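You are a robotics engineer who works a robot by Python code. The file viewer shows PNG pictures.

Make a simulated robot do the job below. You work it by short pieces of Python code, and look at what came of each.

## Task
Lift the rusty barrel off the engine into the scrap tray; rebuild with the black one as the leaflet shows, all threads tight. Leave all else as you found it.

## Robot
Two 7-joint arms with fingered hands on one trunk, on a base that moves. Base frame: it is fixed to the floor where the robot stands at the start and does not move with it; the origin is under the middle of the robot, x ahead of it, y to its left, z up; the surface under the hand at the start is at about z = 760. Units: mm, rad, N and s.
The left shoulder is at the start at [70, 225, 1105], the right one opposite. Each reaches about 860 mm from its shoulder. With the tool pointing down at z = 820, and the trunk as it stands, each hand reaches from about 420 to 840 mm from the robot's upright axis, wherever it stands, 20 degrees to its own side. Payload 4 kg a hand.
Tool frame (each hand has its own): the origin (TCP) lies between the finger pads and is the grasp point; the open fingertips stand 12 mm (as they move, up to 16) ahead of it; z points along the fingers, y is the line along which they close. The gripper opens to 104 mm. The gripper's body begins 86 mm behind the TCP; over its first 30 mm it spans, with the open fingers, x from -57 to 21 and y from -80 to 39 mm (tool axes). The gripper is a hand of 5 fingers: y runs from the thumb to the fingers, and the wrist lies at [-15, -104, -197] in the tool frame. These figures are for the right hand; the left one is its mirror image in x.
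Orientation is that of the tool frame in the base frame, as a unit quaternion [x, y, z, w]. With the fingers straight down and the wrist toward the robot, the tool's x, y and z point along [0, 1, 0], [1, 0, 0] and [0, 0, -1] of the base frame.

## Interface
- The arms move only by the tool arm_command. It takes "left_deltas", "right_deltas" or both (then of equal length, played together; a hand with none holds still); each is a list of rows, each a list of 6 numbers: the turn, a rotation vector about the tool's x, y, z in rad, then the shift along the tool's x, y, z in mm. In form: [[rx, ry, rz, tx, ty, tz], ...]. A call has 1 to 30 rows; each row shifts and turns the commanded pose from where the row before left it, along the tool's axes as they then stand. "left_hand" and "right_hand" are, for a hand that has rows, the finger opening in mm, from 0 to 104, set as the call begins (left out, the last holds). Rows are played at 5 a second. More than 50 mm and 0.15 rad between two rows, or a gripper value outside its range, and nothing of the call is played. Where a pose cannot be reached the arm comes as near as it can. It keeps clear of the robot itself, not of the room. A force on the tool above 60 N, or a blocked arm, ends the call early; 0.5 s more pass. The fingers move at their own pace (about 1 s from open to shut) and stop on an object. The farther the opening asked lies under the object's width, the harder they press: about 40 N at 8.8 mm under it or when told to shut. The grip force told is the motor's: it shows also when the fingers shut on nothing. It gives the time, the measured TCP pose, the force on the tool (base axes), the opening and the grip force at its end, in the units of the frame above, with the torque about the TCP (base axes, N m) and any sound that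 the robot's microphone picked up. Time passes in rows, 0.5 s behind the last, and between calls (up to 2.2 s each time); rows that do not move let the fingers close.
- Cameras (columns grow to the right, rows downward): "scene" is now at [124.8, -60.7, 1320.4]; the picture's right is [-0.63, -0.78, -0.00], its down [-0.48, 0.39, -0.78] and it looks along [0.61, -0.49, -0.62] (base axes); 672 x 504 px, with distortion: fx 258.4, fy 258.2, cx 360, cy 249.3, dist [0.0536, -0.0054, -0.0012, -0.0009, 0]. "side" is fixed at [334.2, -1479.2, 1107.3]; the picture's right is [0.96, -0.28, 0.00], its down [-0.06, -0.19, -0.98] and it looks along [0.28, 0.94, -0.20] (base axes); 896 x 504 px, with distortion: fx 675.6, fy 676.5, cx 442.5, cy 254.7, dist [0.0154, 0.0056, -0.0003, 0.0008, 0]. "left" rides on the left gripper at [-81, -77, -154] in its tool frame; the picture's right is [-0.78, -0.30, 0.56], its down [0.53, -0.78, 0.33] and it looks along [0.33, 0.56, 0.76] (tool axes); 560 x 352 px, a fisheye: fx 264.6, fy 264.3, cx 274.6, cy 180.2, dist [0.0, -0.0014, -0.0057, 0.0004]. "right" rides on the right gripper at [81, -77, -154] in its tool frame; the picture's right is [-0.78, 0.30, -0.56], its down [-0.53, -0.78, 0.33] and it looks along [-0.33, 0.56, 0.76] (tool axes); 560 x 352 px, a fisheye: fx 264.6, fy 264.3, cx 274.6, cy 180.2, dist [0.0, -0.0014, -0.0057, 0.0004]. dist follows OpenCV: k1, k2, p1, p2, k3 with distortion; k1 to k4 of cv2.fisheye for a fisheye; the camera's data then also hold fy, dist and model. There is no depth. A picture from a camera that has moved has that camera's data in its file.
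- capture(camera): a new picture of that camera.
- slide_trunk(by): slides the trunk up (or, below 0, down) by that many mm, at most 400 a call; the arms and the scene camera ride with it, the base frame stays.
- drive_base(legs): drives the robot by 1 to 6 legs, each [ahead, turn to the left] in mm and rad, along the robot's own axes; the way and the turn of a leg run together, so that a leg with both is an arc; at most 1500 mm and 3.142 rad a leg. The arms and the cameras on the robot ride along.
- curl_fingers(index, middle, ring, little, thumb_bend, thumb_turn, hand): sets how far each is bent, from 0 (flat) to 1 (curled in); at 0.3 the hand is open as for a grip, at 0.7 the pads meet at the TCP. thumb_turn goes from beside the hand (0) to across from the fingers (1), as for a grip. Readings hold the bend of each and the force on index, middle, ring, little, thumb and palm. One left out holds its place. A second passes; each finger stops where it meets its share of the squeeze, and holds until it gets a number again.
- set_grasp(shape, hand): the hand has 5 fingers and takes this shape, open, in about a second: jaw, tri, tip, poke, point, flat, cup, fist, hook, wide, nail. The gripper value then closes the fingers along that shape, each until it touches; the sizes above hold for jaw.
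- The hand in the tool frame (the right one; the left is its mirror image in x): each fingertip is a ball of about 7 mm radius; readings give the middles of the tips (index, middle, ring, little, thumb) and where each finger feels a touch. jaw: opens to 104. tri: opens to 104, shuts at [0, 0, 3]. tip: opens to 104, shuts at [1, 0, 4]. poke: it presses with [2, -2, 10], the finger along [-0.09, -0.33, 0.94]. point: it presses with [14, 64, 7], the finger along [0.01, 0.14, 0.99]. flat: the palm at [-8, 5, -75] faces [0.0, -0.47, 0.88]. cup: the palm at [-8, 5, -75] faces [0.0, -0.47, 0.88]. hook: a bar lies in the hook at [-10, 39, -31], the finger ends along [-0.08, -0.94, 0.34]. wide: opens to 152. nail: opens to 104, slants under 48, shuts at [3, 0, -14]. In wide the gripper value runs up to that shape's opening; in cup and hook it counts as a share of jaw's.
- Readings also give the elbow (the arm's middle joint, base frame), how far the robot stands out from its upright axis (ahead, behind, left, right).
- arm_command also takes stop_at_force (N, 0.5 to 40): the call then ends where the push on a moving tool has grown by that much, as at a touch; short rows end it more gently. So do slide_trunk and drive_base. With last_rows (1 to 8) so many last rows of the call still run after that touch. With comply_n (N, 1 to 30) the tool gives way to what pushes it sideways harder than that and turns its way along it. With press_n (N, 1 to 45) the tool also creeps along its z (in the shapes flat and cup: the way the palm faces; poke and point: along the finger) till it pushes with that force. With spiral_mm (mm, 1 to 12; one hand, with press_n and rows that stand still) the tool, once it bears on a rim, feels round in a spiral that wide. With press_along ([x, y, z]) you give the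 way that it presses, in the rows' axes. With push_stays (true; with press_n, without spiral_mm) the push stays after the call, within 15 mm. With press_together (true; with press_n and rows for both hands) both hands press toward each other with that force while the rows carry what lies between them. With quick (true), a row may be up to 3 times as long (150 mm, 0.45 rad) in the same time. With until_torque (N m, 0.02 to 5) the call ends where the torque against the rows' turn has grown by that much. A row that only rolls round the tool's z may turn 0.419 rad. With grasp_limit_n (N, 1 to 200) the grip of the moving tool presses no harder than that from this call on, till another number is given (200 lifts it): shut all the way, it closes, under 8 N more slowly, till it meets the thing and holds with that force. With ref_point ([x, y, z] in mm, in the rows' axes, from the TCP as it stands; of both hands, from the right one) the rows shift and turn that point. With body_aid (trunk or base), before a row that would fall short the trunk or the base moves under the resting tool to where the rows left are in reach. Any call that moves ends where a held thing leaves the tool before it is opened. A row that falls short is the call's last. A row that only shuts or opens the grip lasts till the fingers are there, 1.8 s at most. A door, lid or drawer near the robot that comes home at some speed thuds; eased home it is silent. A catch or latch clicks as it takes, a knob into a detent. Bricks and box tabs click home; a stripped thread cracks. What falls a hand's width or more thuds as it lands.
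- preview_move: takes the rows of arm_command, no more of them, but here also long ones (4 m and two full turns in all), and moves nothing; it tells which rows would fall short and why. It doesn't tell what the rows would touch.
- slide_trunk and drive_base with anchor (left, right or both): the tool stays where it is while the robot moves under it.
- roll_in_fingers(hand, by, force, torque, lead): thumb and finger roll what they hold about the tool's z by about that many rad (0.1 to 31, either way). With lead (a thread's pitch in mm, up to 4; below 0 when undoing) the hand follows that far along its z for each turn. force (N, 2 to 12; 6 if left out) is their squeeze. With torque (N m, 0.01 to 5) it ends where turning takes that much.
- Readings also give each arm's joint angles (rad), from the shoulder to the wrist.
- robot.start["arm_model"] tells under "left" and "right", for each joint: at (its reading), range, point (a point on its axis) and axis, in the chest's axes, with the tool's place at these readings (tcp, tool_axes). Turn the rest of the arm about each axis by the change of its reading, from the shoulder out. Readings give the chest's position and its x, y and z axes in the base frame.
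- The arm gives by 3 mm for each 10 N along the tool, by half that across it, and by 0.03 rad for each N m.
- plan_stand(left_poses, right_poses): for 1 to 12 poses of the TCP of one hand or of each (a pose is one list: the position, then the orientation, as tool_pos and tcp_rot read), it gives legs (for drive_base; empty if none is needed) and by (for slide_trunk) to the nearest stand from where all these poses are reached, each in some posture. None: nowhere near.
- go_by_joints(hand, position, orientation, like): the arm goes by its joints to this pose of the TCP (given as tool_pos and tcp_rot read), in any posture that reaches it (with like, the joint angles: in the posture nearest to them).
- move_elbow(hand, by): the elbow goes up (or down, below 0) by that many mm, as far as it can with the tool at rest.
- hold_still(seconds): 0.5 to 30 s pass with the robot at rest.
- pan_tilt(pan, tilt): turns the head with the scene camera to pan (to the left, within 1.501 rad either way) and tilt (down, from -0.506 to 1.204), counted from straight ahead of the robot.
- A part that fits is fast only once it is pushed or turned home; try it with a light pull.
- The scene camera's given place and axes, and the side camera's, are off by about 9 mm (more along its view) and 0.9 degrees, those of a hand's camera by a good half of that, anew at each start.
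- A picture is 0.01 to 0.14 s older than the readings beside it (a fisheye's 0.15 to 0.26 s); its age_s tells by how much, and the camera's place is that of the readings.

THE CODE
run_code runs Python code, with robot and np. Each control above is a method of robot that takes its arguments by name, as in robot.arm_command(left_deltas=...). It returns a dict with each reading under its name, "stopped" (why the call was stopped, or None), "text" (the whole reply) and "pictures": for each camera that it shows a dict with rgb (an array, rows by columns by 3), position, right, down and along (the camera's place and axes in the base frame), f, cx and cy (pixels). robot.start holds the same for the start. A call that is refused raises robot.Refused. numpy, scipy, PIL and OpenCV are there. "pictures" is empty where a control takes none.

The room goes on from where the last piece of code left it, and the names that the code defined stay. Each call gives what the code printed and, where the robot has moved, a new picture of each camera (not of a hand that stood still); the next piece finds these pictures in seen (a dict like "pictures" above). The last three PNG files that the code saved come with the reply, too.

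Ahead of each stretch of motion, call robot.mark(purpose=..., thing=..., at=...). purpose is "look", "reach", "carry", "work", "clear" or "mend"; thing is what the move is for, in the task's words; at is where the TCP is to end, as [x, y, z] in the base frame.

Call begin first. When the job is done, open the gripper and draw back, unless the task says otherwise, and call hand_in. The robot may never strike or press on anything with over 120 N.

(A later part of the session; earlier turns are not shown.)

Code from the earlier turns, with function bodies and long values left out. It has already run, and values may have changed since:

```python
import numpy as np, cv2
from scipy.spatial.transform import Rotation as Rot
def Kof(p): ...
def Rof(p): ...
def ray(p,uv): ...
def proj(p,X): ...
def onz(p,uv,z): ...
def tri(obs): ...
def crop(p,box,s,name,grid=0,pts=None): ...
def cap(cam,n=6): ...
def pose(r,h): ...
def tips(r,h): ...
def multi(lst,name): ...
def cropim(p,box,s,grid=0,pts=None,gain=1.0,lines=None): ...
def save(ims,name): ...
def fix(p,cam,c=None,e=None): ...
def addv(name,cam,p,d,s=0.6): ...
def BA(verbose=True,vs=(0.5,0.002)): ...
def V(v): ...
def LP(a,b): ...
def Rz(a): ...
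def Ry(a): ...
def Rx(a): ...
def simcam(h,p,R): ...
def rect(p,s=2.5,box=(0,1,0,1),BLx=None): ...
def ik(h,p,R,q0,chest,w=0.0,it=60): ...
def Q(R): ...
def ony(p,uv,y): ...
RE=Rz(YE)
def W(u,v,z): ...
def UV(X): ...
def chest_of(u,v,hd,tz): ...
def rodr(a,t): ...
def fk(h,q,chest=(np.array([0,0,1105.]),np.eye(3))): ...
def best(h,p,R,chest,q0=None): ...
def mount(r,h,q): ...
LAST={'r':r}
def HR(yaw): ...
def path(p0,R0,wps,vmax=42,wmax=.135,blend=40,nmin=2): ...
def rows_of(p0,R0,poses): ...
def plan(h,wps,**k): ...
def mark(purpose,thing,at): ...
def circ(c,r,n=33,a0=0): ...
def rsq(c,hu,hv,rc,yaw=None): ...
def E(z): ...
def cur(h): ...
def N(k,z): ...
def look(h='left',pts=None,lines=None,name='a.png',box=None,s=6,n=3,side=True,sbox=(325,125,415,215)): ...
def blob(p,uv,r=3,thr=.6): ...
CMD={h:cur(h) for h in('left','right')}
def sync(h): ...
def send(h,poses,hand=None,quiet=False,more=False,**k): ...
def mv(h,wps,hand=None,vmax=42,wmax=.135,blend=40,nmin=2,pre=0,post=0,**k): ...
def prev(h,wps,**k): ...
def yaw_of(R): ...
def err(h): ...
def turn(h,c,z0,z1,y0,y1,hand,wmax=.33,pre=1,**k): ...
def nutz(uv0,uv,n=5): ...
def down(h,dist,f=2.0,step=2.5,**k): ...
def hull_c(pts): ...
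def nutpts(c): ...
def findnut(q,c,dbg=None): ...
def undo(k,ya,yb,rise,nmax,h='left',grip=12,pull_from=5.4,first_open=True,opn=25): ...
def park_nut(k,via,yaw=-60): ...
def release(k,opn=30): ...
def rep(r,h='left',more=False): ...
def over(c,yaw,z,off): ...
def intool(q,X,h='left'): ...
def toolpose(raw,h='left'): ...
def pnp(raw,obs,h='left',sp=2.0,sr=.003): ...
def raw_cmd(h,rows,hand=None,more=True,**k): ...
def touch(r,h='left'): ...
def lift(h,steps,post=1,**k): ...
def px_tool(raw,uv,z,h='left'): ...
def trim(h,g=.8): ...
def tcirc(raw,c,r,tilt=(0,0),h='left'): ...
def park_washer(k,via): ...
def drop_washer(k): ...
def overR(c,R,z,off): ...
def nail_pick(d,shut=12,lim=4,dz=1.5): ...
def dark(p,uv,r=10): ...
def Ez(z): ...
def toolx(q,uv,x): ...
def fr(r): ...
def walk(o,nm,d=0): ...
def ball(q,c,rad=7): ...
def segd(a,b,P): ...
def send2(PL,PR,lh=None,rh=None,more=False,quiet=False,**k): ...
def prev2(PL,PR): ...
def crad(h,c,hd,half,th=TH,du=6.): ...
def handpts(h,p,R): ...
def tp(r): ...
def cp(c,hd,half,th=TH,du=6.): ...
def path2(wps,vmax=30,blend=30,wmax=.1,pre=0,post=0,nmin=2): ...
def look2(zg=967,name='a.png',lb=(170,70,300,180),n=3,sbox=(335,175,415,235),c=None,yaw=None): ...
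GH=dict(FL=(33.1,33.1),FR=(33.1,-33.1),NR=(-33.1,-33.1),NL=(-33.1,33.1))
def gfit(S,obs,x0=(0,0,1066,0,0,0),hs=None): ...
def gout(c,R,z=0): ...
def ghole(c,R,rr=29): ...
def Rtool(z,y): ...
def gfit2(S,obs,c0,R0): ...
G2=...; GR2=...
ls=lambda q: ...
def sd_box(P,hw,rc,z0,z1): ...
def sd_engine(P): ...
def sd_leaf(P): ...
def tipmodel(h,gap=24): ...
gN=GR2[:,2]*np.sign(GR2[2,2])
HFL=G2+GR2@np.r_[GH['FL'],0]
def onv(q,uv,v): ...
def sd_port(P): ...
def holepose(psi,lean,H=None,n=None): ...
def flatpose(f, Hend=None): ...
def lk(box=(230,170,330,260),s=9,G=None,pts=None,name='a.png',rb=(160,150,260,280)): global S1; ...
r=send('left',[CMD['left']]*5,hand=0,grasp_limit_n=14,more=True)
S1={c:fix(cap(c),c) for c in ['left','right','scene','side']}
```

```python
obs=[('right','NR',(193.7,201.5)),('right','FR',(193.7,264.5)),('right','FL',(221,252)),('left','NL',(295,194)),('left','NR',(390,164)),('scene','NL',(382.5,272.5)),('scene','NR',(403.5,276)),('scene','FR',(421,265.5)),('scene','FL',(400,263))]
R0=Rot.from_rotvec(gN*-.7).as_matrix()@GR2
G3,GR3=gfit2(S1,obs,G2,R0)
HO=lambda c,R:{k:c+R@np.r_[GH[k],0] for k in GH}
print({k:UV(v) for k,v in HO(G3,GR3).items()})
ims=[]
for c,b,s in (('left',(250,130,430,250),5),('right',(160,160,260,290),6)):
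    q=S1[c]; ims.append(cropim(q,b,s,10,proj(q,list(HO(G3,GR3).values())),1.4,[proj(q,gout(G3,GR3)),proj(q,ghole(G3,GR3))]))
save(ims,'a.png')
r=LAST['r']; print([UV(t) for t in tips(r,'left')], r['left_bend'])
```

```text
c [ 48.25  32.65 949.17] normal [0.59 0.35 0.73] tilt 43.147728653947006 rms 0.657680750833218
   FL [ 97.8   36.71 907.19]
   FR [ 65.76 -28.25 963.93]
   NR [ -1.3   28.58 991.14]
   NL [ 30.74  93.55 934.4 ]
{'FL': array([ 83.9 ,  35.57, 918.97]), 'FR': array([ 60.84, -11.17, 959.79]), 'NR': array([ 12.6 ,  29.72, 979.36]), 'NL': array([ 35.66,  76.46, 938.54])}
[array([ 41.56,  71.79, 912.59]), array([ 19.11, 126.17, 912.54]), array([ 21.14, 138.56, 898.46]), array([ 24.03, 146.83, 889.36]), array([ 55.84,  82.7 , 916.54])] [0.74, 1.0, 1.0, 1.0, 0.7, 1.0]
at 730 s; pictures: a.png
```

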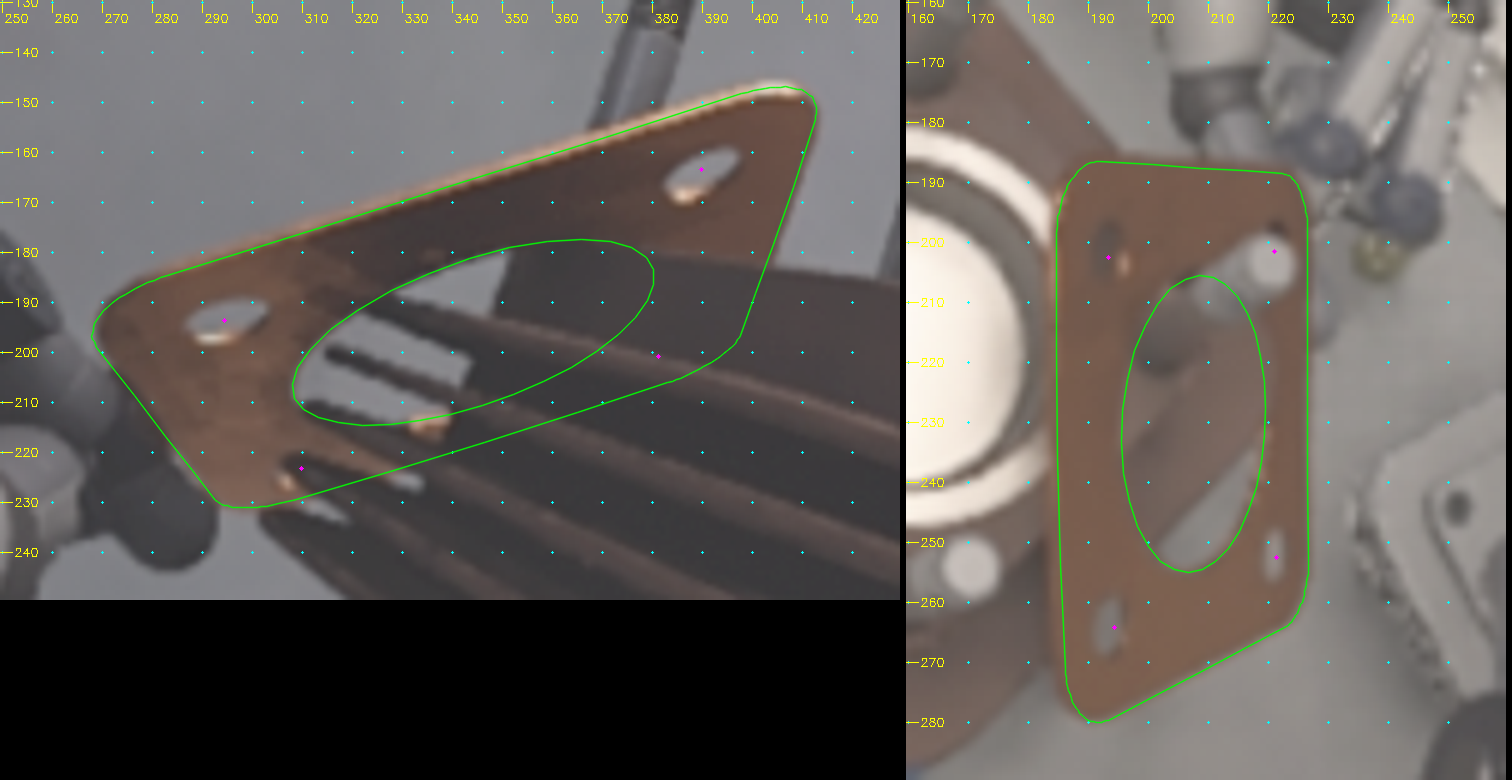

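```python
ex,ey,en=GR3.T
print(RE.T@GR3)
def inplate(X,c=None,R=None): return (np.array(X)-(G3 if c is None else c))@(GR3 if R is None else R)
sync('left'); p,R=CMD['left']
print(inplate(tips(LAST['r'],'left')[[0,4]]), GR3.T@R)
out=W(1,1,0)-W(0,0,0); out=.55*ey+.45*(RE@np.array([.2,.98,0]))
r=mv('left',[(p+ey*11+RE@np.array([0,6,0]),R)],vmax=6)
p,R=CMD['left']
zz=np.cos(np.radians(22))*ex-np.sin(np.radians(22))*ey
RP=np.c_[np.cross(en,zz),en,zz]@Rx(3)
TIPM=np.array([-.8,-.4,3.4])
pp=G3+GR3@np.array([-18,68,0])-RP@TIPM
r=mv('left',[(pp,RP)],hand=14,vmax=5,wmax=.05,post=3,more=True,grasp_limit_n=6)
print(inplate(tips(r,'left')[[0,4]]))
lk(box=(250,150,420,260),s=5,G=(G3,GR3),pts=list(HO(G3,GR3).values()),rb=(160,160,260,290))
```

```text
[[ 0.73  0.35  0.59]
 [-0.62  0.71  0.35]
 [-0.3  -0.62  0.73]]
[[-18.24  47.86 -17.07]
 [-15.74  58.1   -1.99]] [[ 0.31  0.04  0.95]
 [ 0.94  0.13 -0.31]
 [-0.14  0.99  0.  ]]
t 731.9 left uvz [ 53.4   88.69 905.7 ] rpy [-84.14 -32.64  26.43] F [ 0.31 -0.97 -0.2 ] M [ 0.03  0.01 -0.01] gap 0.0 grip 14.1 stop: None
t 733.8 left uvz [ 58.86  94.83 912.6 ] rpy [-83.52 -40.42  20.33] F [-0.3  -0.03  0.9 ] M [0.03 0.01 0.01] gap 8.5 grip 0.1 stop: None
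    ff [0.0, 0.1, 0.0, 0.0, 0.0, 0.0] tips [-4.8, -6.2, -3.9] [5.3, 4.7, -4.2] q [-0.141, -0.01, -0.164, 1.255, 2.649, -0.909, -1.878] elbow [-365.43  289.14  999.2 ] chest z 1326.2 ['f: [1.745, -1.396]']
[[-25.6   67.29  -4.86]
 [-21.52  76.51   6.06]]
at 734 s; pictures: scene, left, side, a.png
```

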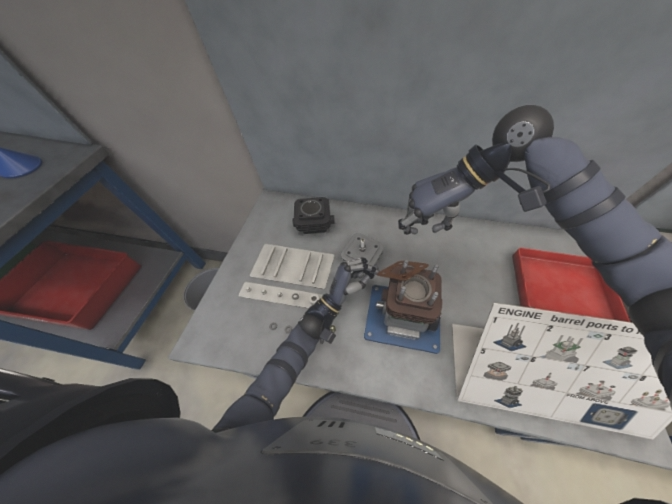

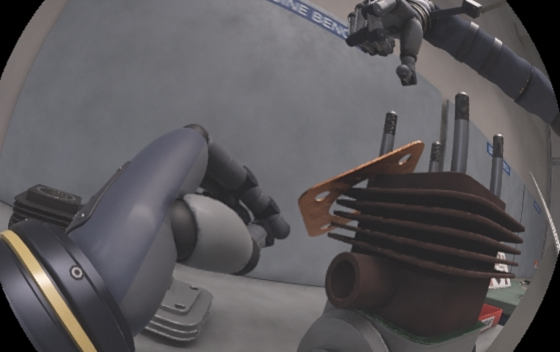

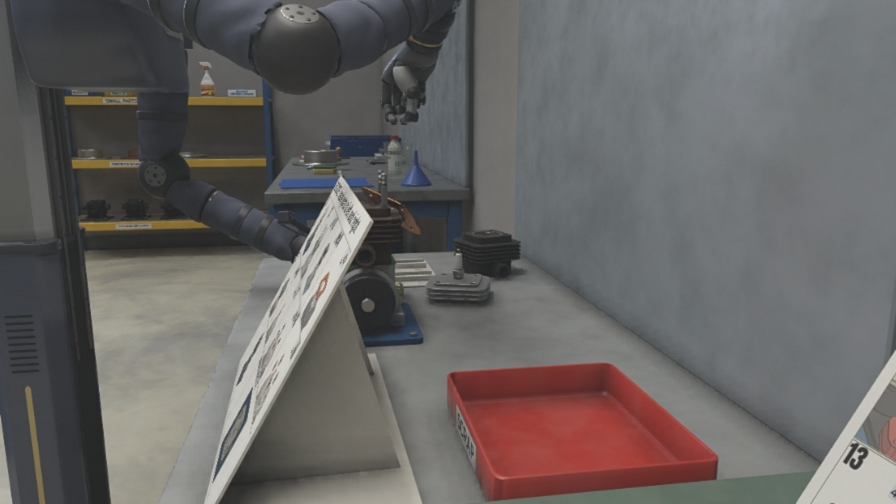

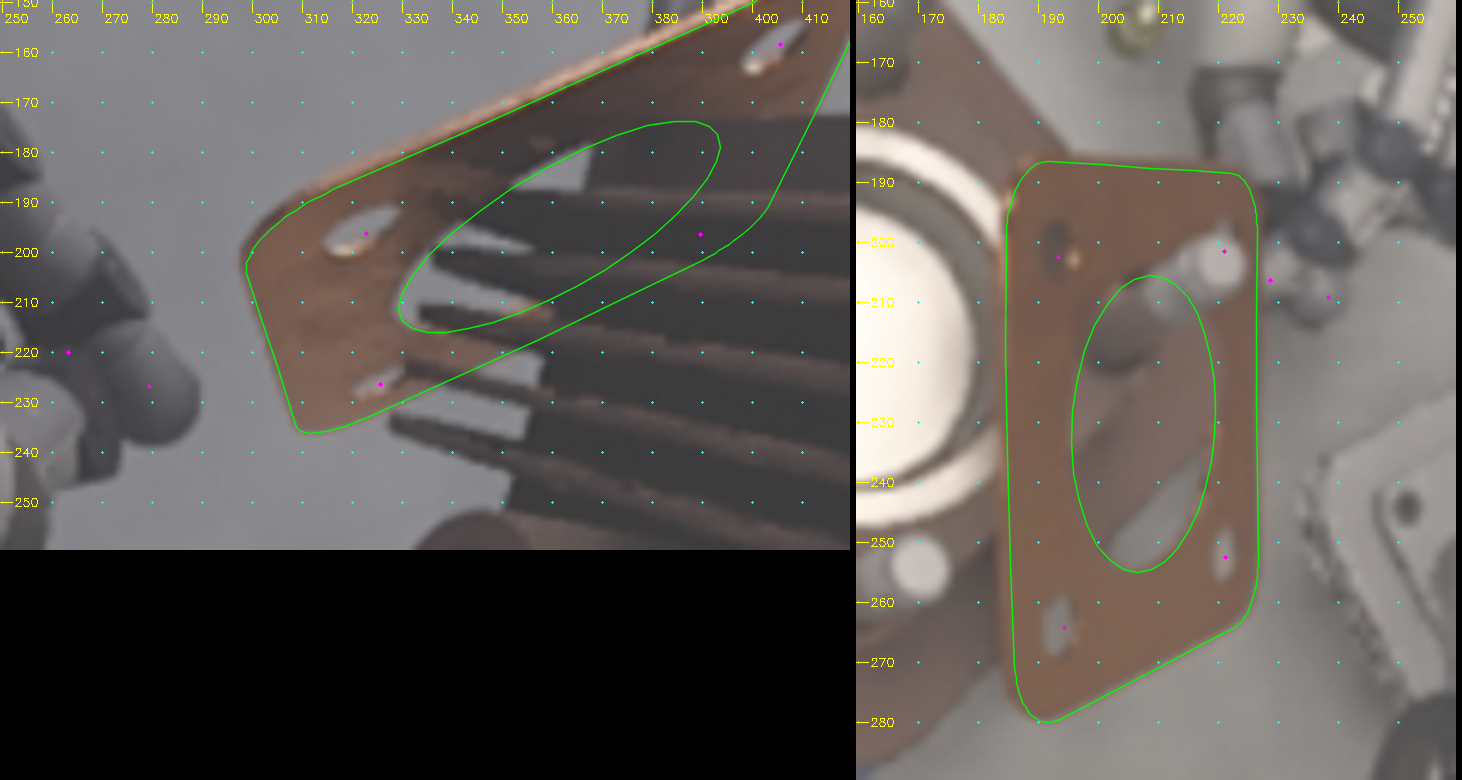

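```python
r=send('left',[CMD['left']]*4,hand=55,more=True)
print(r['left_bend'])
```

```text
t 735.6 left uvz [ 58.87  94.73 912.6 ] rpy [-83.56 -40.31  20.47] F [ 0.3   0.03 -0.4 ] M [-0.04 -0.    0.04] gap 54.0 grip 0.0 stop: None
    ff [0.1, 0.0, 0.0, 0.0, 0.0, 0.0] tips [0.8, 33.9, 3.8] [-0.7, -36.9, 2.9] q [-0.141, -0.01, -0.164, 1.257, 2.649, -0.909, -1.88] elbow [-365.43  289.14  999.2 ] chest z 1326.2 ['f: [1.745, -1.396]']
[0.49, 0.93, 0.95, 0.96, 0.5, 1.0]
at 736 s; pictures: scene, left, side
```

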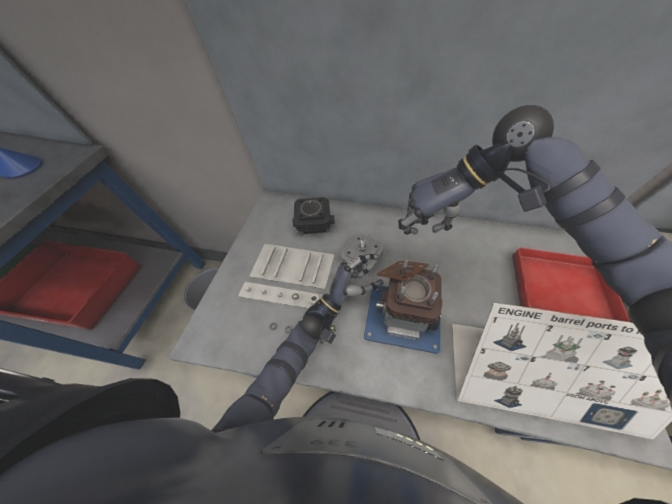

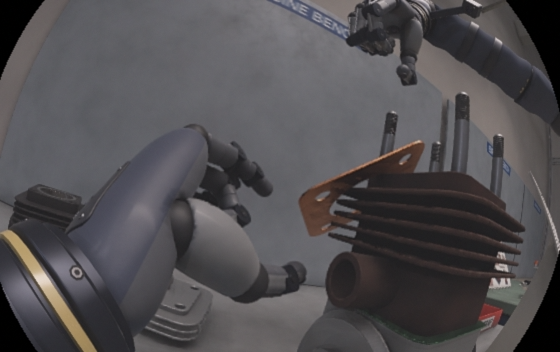

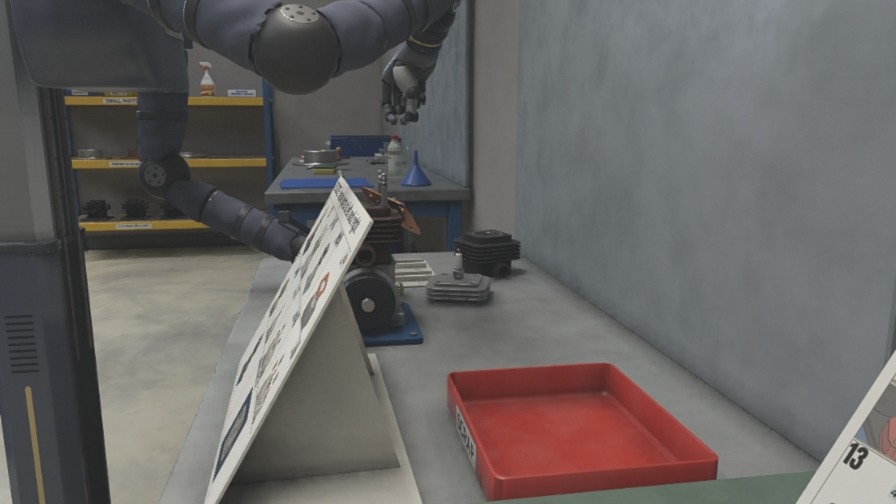

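```python
for xy in ((-17,39),(-17,41),(-15,42)):
    pg=G3+GR3@np.array([*xy,0])-RP@TIPM
    M=tipmodel('left',11); X=pg+M[:,:3]@RP.T
    print(xy,np.round(sd_engine(X)-M[:,3])[10:14],np.round(sd_port(X)-M[:,3])[10:14])
pg=G3+GR3@np.array([-17,41,0.5])-RP@TIPM
r=send('left',[CMD['left']]*4,hand=11,grasp_limit_n=20,more=True)
print(inplate(tips(r,'left')[[0,4]]))
T=inplate(tips(r,'left')[[0,4]])
if T[0,2]>9.5 and T[1,2]<-9.5 and T[1,2]>-16:
    r=mv('left',[(pg,RP)],vmax=5,post=2,stop_at_force=2.5,more=True)
    print(inplate(tips(r,'left')[[0,4]]))
lk(box=(230,160,370,260),s=6,G=(G3,GR3),pts=list(HO(G3,GR3).values()),rb=(160,160,260,290))
```

```text
(-17, 39) [ 3. 15. 37. 58.] [26. 12. 24. 47.]
(-17, 41) [ 4. 17. 38. 59.] [26. 13. 26. 48.]
(-15, 42) [ 4. 16. 38. 59.] [27. 13. 25. 47.]
t 737.6 left uvz [ 58.87  94.73 912.6 ] rpy [-83.56 -40.31  20.47] F [-0.5  -0.05  0.2 ] M [0.02 0.02 0.03] gap 13.1 grip 0.0 stop: None
    ff [0.0, 0.0, 0.0, 0.1, 0.0, 0.1] tips [-1.2, 12.1, 2.9] [0.7, -14.1, 3.1] q [-0.141, -0.01, -0.164, 1.257, 2.649, -0.909, -1.88] elbow [-365.43  289.14  999.2 ] chest z 1326.2 ['f: [1.745, -1.396]']
[[-16.92  67.63  13.  ]
 [-17.4   69.87 -13.17]]
t 739.6 left uvz [ 48.94  74.42 929.8 ] rpy [-83.56 -40.31  20.47] F [-0.1  -0.01 -0.1 ] M [ 0.03 -0.02 -0.06] gap 13.1 grip 0.1 stop: None
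    ff [0.0, 0.0, 0.0, 0.1, 0.1, 0.1] tips [-1.2, 12.1, 2.9] [0.7, -14.1, 3.1] q [-0.182, -0.024, -0.206, 1.349, 2.651, -0.838, -1.897] elbow [-377.72  284.77  997.8 ] chest z 1326.4 ['of: [1.92, -1.396]']
[[-16.7   39.22  12.66]
 [-17.17  41.47 -13.51]]
at 740 s; pictures: scene, left, side, a.png
```

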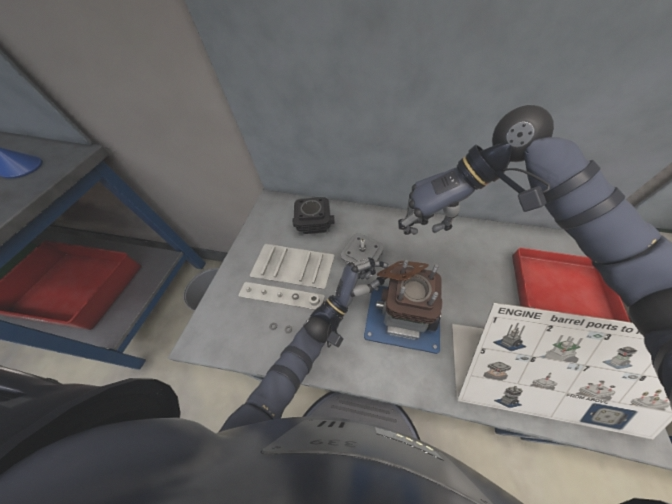

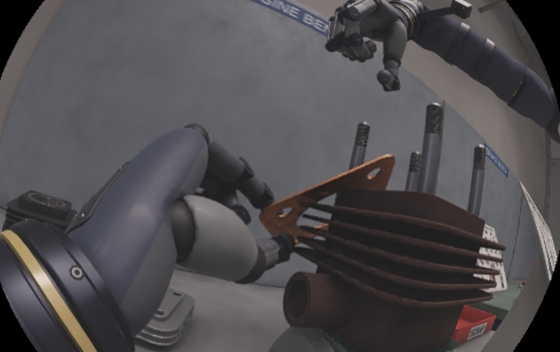

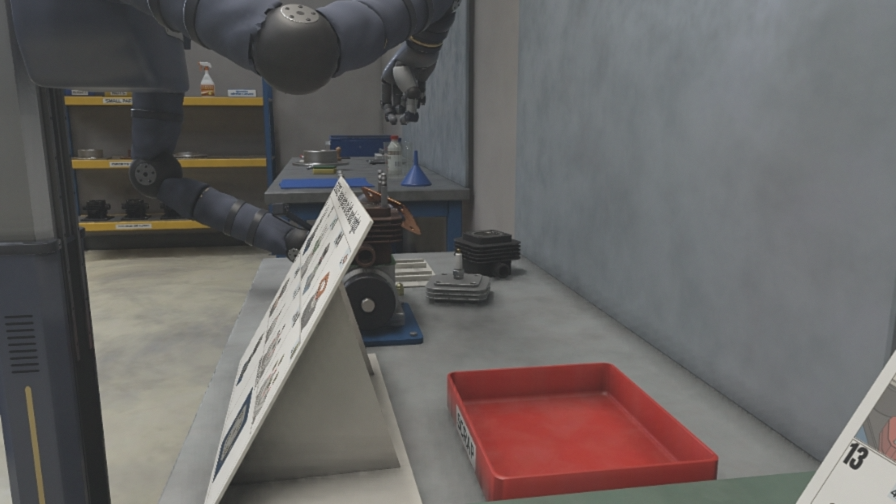

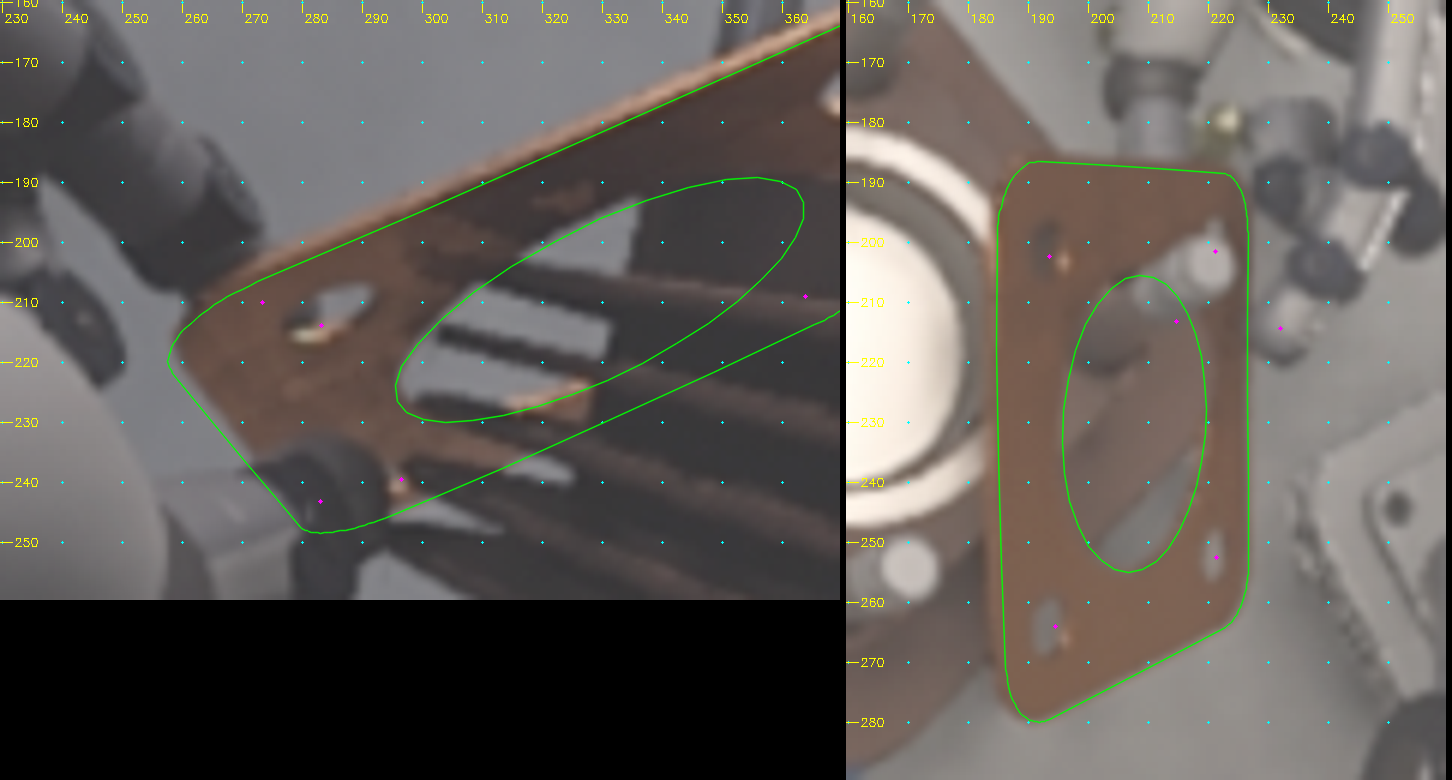

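```python
r=send('left',[CMD['left']]*8,hand=0,grasp_limit_n=4,more=True); print(touch(r))
print(inplate(tips(r,'left')[[0,4]]))
lk(box=(230,160,370,260),s=6,G=(G3,GR3),pts=list(HO(G3,GR3).values()),rb=(160,160,260,290))
```

```text
t 742.3 left uvz [ 49.52  75.49 930.5 ] rpy [-83.55 -40.34  20.27] F [ 0.71  0.88 -0.2 ] M [-0.03 -0.03  0.  ] gap 0.2 grip 3.4 stop: None
    ff [0.1, 0.0, 0.0, 0.0, 0.0, 0.1] tips [-1.2, 4.7, 3.4] [2.1, -3.1, 3.2] q [-0.182, -0.023, -0.206, 1.349, 2.653, -0.84, -1.895] elbow [-376.52  284.8   999.5 ] chest z 1326.4 ['of: [1.92, -1.396]']
[]
[[-17.06  39.71   6.46]
 [-16.43  43.02  -1.31]]
at 742 s; pictures: scene, left, side, a.png
```

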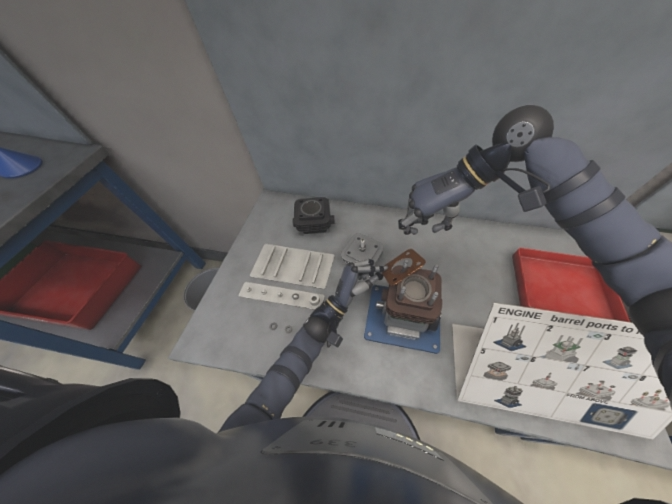

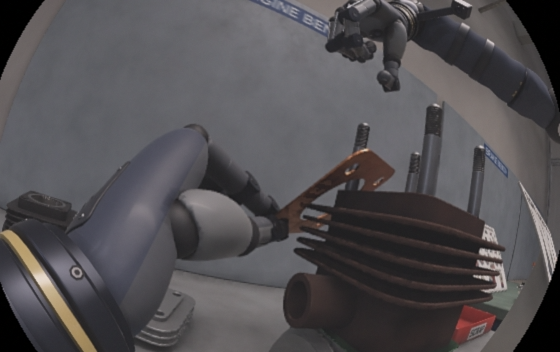

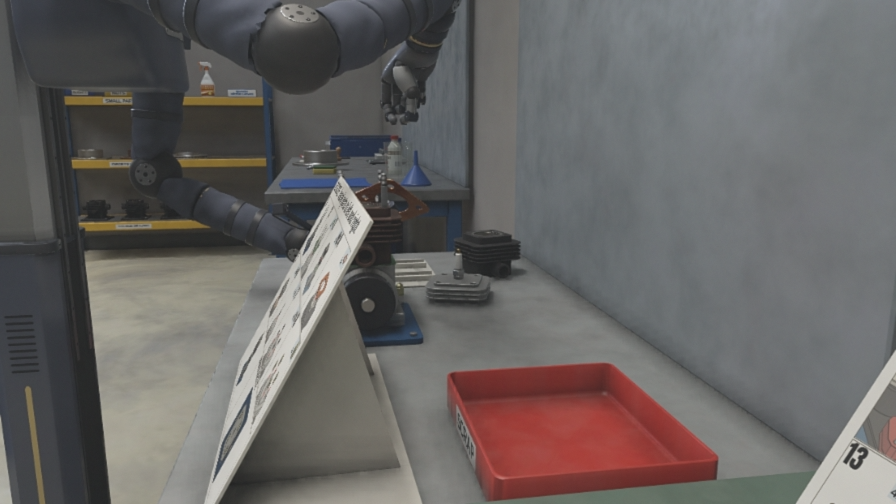

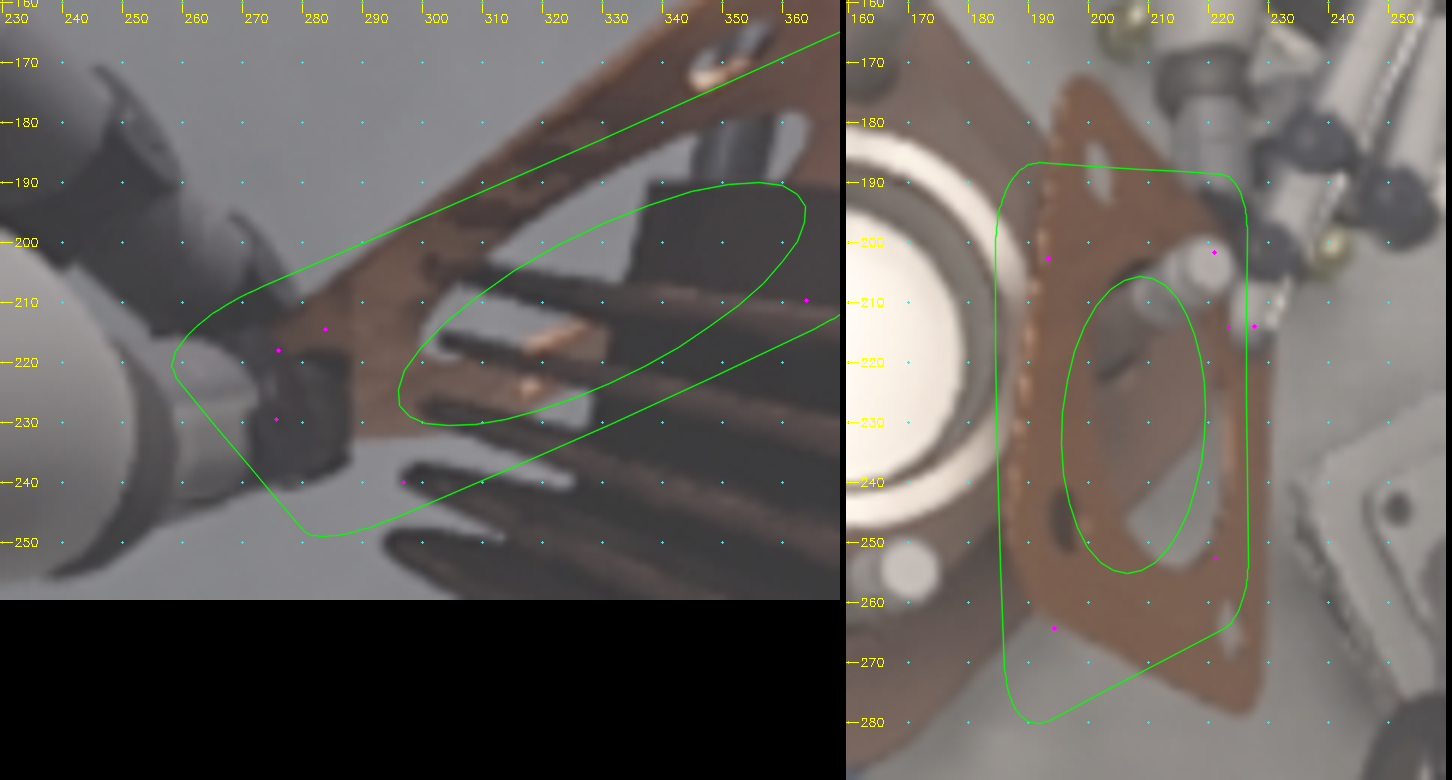

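```python
S1={c:fix(cap(c),c) for c in ['left','right','scene','side']}
save([cropim(S1['left'],(250,130,430,250),5,10,None,1.4),cropim(S1['right'],(160,160,260,290),6,10,None,1.4)],'a.png')
save([cropim(S1['scene'],(350,235,450,315),8,10,None,1.4),cropim(S1['side'],(350,165,440,245),8,10,None,1.4)],'b.png')
print(robot.capture(camera='left')['text'][:1800])
```

```text
taken
at 742 s; pictures: a.png, b.png
```

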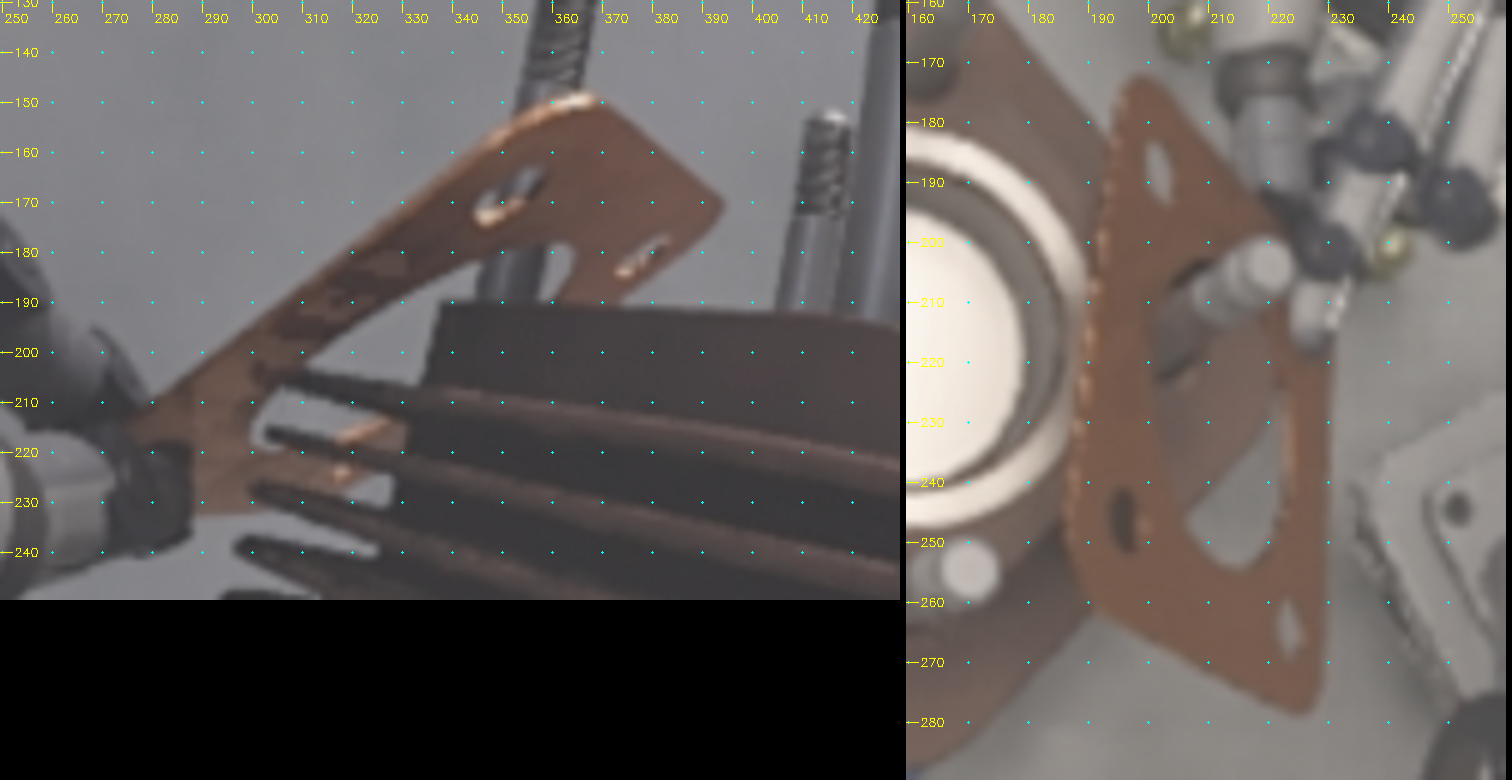

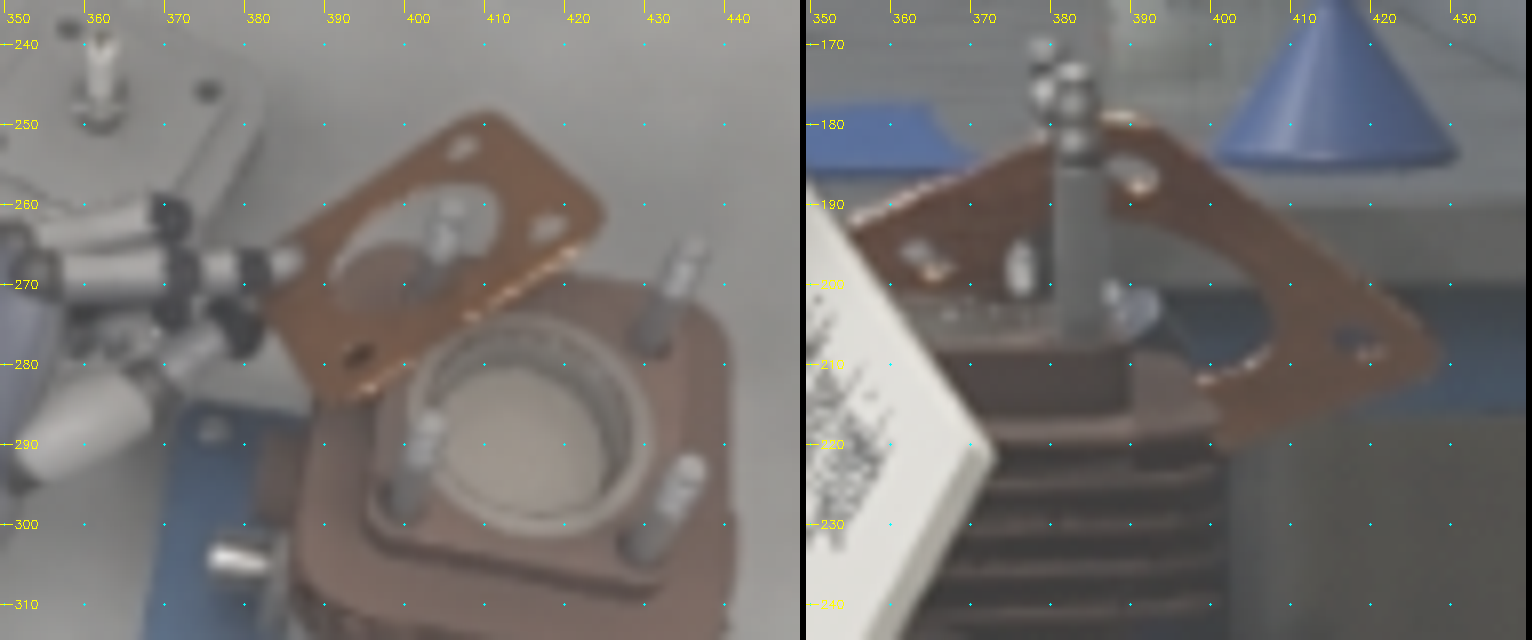

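```python
obs=[('right','NR',(202,188.5)),('right','FR',(196.3,246.5)),('right','FL',(223.5,264.5)),('left','NR',(351.5,168.5)),('left','FR',(378,181)),('scene','NR',(394.3,279)),('scene','FR',(418,262.7)),('scene','FL',(407.3,253)),('side','FR',(390.3,186)),('side','FL',(418.5,207.3)),('side','NR',(364,197))]
G4,GR4=gfit2(S1,obs,G3,GR3)
print({k:UV(v) for k,v in HO(G4,GR4).items()})
r=LAST['r']; print('tips',inplate(tips(r,'left')[[0,4]],G4,GR4)); print('tool axes in plate',GR4.T@pose(r,'left')[1])
print('stud',[inplate(W(32.5,32,z),G4,GR4) for z in (965,975,985)])
ims=[]
for c,b,s in (('left',(250,130,430,250),5),('right',(160,160,260,290),6)):
    q=S1[c]; ims.append(cropim(q,b,s,10,proj(q,list(HO(G4,GR4).values())),1.4,[proj(q,gout(G4,GR4)),proj(q,ghole(G4,GR4))]))
save(ims,'a.png')
print('bore clearance',np.round(sd_engine(ghole(G4,GR4)),1))
print(r['text'])
```

```text
c [ 50.94  35.07 962.81] normal [0.41 0.45 0.79] tilt 37.47168709461507 rms 2.309584157308308
   FL [109.44  13.19 944.56]
   FR [ 41.71 -18.92 997.93]
   NR [ -7.56  56.94 981.06]
   NL [ 60.17  89.05 927.68]
{'FL': array([ 93.03,  19.33, 949.68]), 'FR': array([ 44.3 ,  -3.77, 988.08]), 'NR': array([  8.86,  50.8 , 975.94]), 'NL': array([ 57.58,  73.91, 937.54])}
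tips [[-35.51  31.7   -4.37]
 [-37.94  33.84 -12.2 ]]
tool axes in plate [[-0.15  0.22  0.96]
 [ 0.98  0.14  0.13]
 [-0.11  0.97 -0.24]]
stud [array([ -6.94, -15.91,  -7.27]), array([ -5.11, -21.71,   0.67]), array([ -3.28, -27.52,   8.61])]
bore clearance [17.6 16.8 16.8 17.3 17.8 17.9 17.2 15.5 13.5 11.3  9.2  7.2  5.5  4.   2.7  2.8  5.5  8.9 11.3  7.8  6.6  6.2  2.8  0.9  2.6  6.5 11.1 14.8 14.2 15.  17.3
 19.5 17.6]
time_s: 742.3
left_tool_pos: [578.2, -321.0, 930.5]
left_tcp_rot: [0.612, 0.41, -0.11, 0.667]
left_ft_force: [0.8, 0.8, -0.2]
left_mean force: [0.28, 0.93, 0.0]
left_moment: [-0.03, -0.03, 0.0]
left_finger_gap: 0.2
left_gripper_force: 3.4
left_shape: tip
left_bend: [0.67, 0.97, 0.99, 1.0, 0.7, 1.0]
left_finger forces: [0.1, 0.0, 0.0, 0.0, 0.0, 0.1]
left_fingertips: [[-1.2, 4.7, 3.4], [8.0, -2.8, -53.0], [25.0, -6.2, -61.1], [37.2, -7.9, -66.8], [2.1, -3.1, 3.2]]
left_joint angles: [-0.182, -0.023, -0.206, 1.349, 2.653, -0.84, -1.895]
left_elbow: [177.7, -66.2, 999.5]
right_tool_pos: [584.6, -389.3, 1087.4]
right_tcp_rot: [-0.1, 0.995, 0.001, 0.0]
right_ft_force: [0.3, -0.9, -0.6]
right_mean force: [0.1, 0.06, 0.03]
right_moment: [0.0, -0.04, 0.01]
right_finger_gap: 27.9
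right_gripper_force: 0.0
right_shape: nail
right_bend: [0.71, 0.93, 0.95, 0.96, 0.5, 1.0]
right_finger forces: [0.0, 0.0, 0.1, 0.0, 0.1, 0.0]
right_fingertips: [[1.7, 20.9, -13.0], [-8.9, -4.5, -47.2], [-25.2, -6.8, -54.4], [-37.2, -7.8, -62.3], [2.2, -21.6, -15.3]]
right_joint angles: [1.002, 0.503, -0.895, 1.674, 1.613, -1.557, -0.887]
right_elbow: [400.5, -685.2, 1174.8]
left joints allow a turn about the tool's z of: [1.92, -1.396]
trunk travel left (down, up): [-821.0, 119.0]
robot x, y, heading: [122.7, -270.4, -0.122]
stands out: [578.0, 270.0, 308.0, 449.0]
chest position: [121.0, -274.1, 1326.4]
chest axes: [[0.9925, -0.1221, 0.0], [0.1221, 0.9925, -0.0003], [0.0, 0.0003, 1.0]]
head pan, tilt: [0.201, 0.998]
at 742 s; pictures: a.png
```

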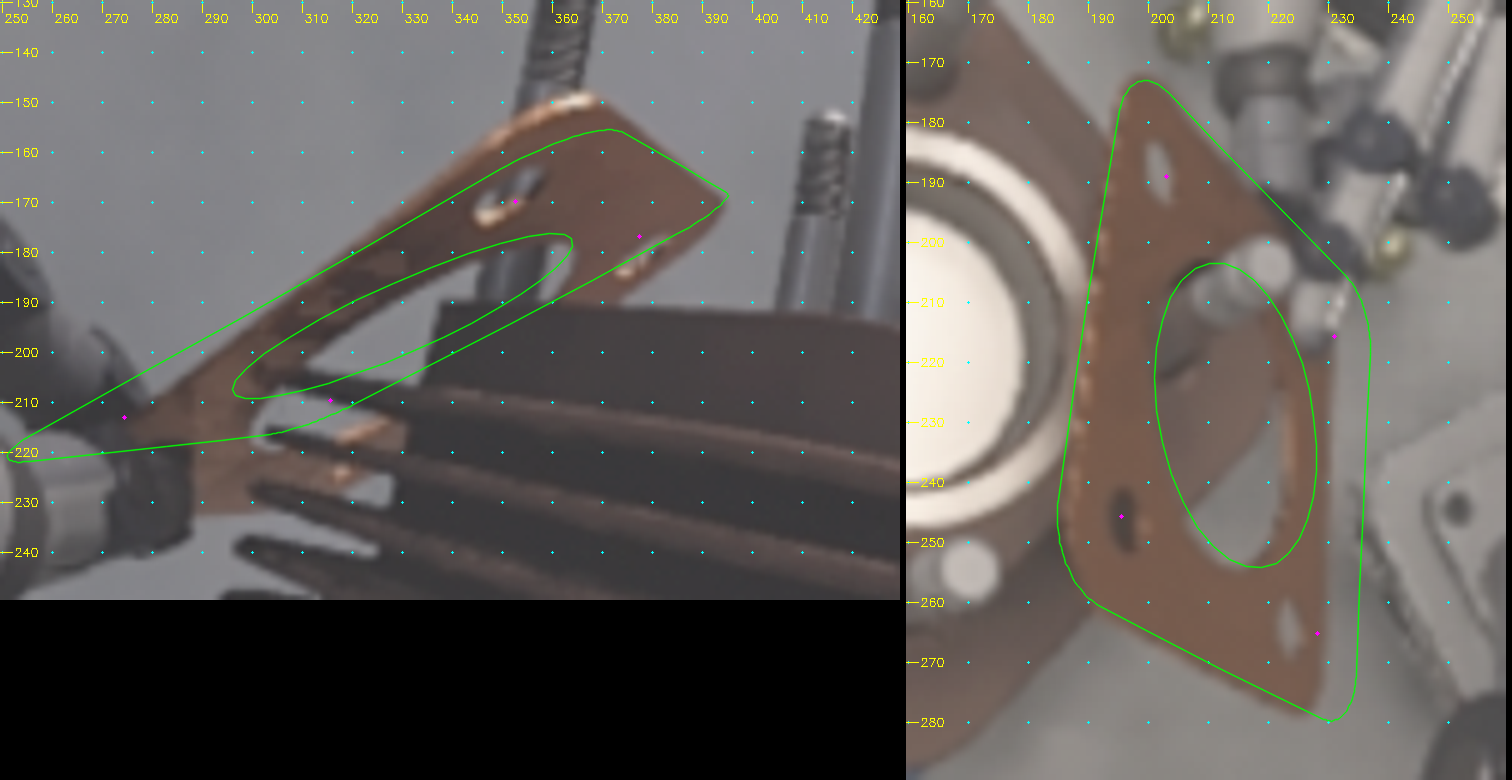

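```python
obs=[o for o in obs if o[0]!='side']+[('left','FL',(319,222))]
G4,GR4=gfit2(S1,obs,G4,GR4)
print({k:UV(v) for k,v in HO(G4,GR4).items()})
r=LAST['r']; print('tips',inplate(tips(r,'left')[[0,4]],G4,GR4)); print('tool axes in plate',GR4.T@pose(r,'left')[1])
print('stud',[inplate(W(32.5,32,z),G4,GR4) for z in (965,975,985)])
ims=[]
for c,b,s in (('left',(250,130,430,250),5),('right',(160,160,260,290),6)):
    q=S1[c]; ims.append(cropim(q,b,s,10,proj(q,list(HO(G4,GR4).values())),1.4,[proj(q,gout(G4,GR4)),proj(q,ghole(G4,GR4))]))
save(ims,'a.png')
print('bore clearance',np.round(sd_engine(ghole(G4,GR4)),1))
print('old bore clearance',np.round(sd_engine(ghole(G3,GR3)),1))
```

```text
c [ 49.41  34.13 958.54] normal [0.51 0.46 0.72] tilt 43.53638540387149 rms 2.025267460480458
   FL [105.    10.88 933.99]
   FR [ 43.85 -18.76 996.04]
   NR [ -6.18  57.38 983.1 ]
   NL [ 54.96  87.02 921.05]
{'FL': array([ 89.4 ,  17.41, 940.88]), 'FR': array([ 45.41,  -3.92, 985.52]), 'NR': array([  9.42,  50.85, 976.21]), 'NL': array([ 53.4 ,  72.18, 931.57])}
tips [[-33.73  31.61   2.7 ]
 [-35.84  34.72  -4.89]]
tool axes in plate [[-0.12  0.19  0.97]
 [ 0.99  0.02  0.12]
 [ 0.01  0.98 -0.19]]
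stud [array([ -6.52, -16.28,  -4.97]), array([ -5.12, -23.02,   2.28]), array([ -3.71, -29.76,   9.53])]
bore clearance [12.1 11.4 12.3 13.8 14.8 14.8 13.8 12.   9.6  7.3  5.3  3.7  2.5  1.6  1.1  0.5  2.5  6.4 10.3  7.   5.1  6.   2.4  0.6  2.6  6.8 11.5 12.1 11.2 12.2 15.
 14.5 12.1]
old bore clearance [10.  11.5 12.2 12.  10.9  9.   6.9  5.1  3.6  2.6  1.9  1.3  0.8 -0.1 -1.8  2.1  5.7  4.2 -0.6  1.2  1.4  2.8  4.   3.4  2.   0.1  4.6  7.3  3.7  0.8  4.5
  7.6 10. ]
at 742 s; pictures: a.png
```

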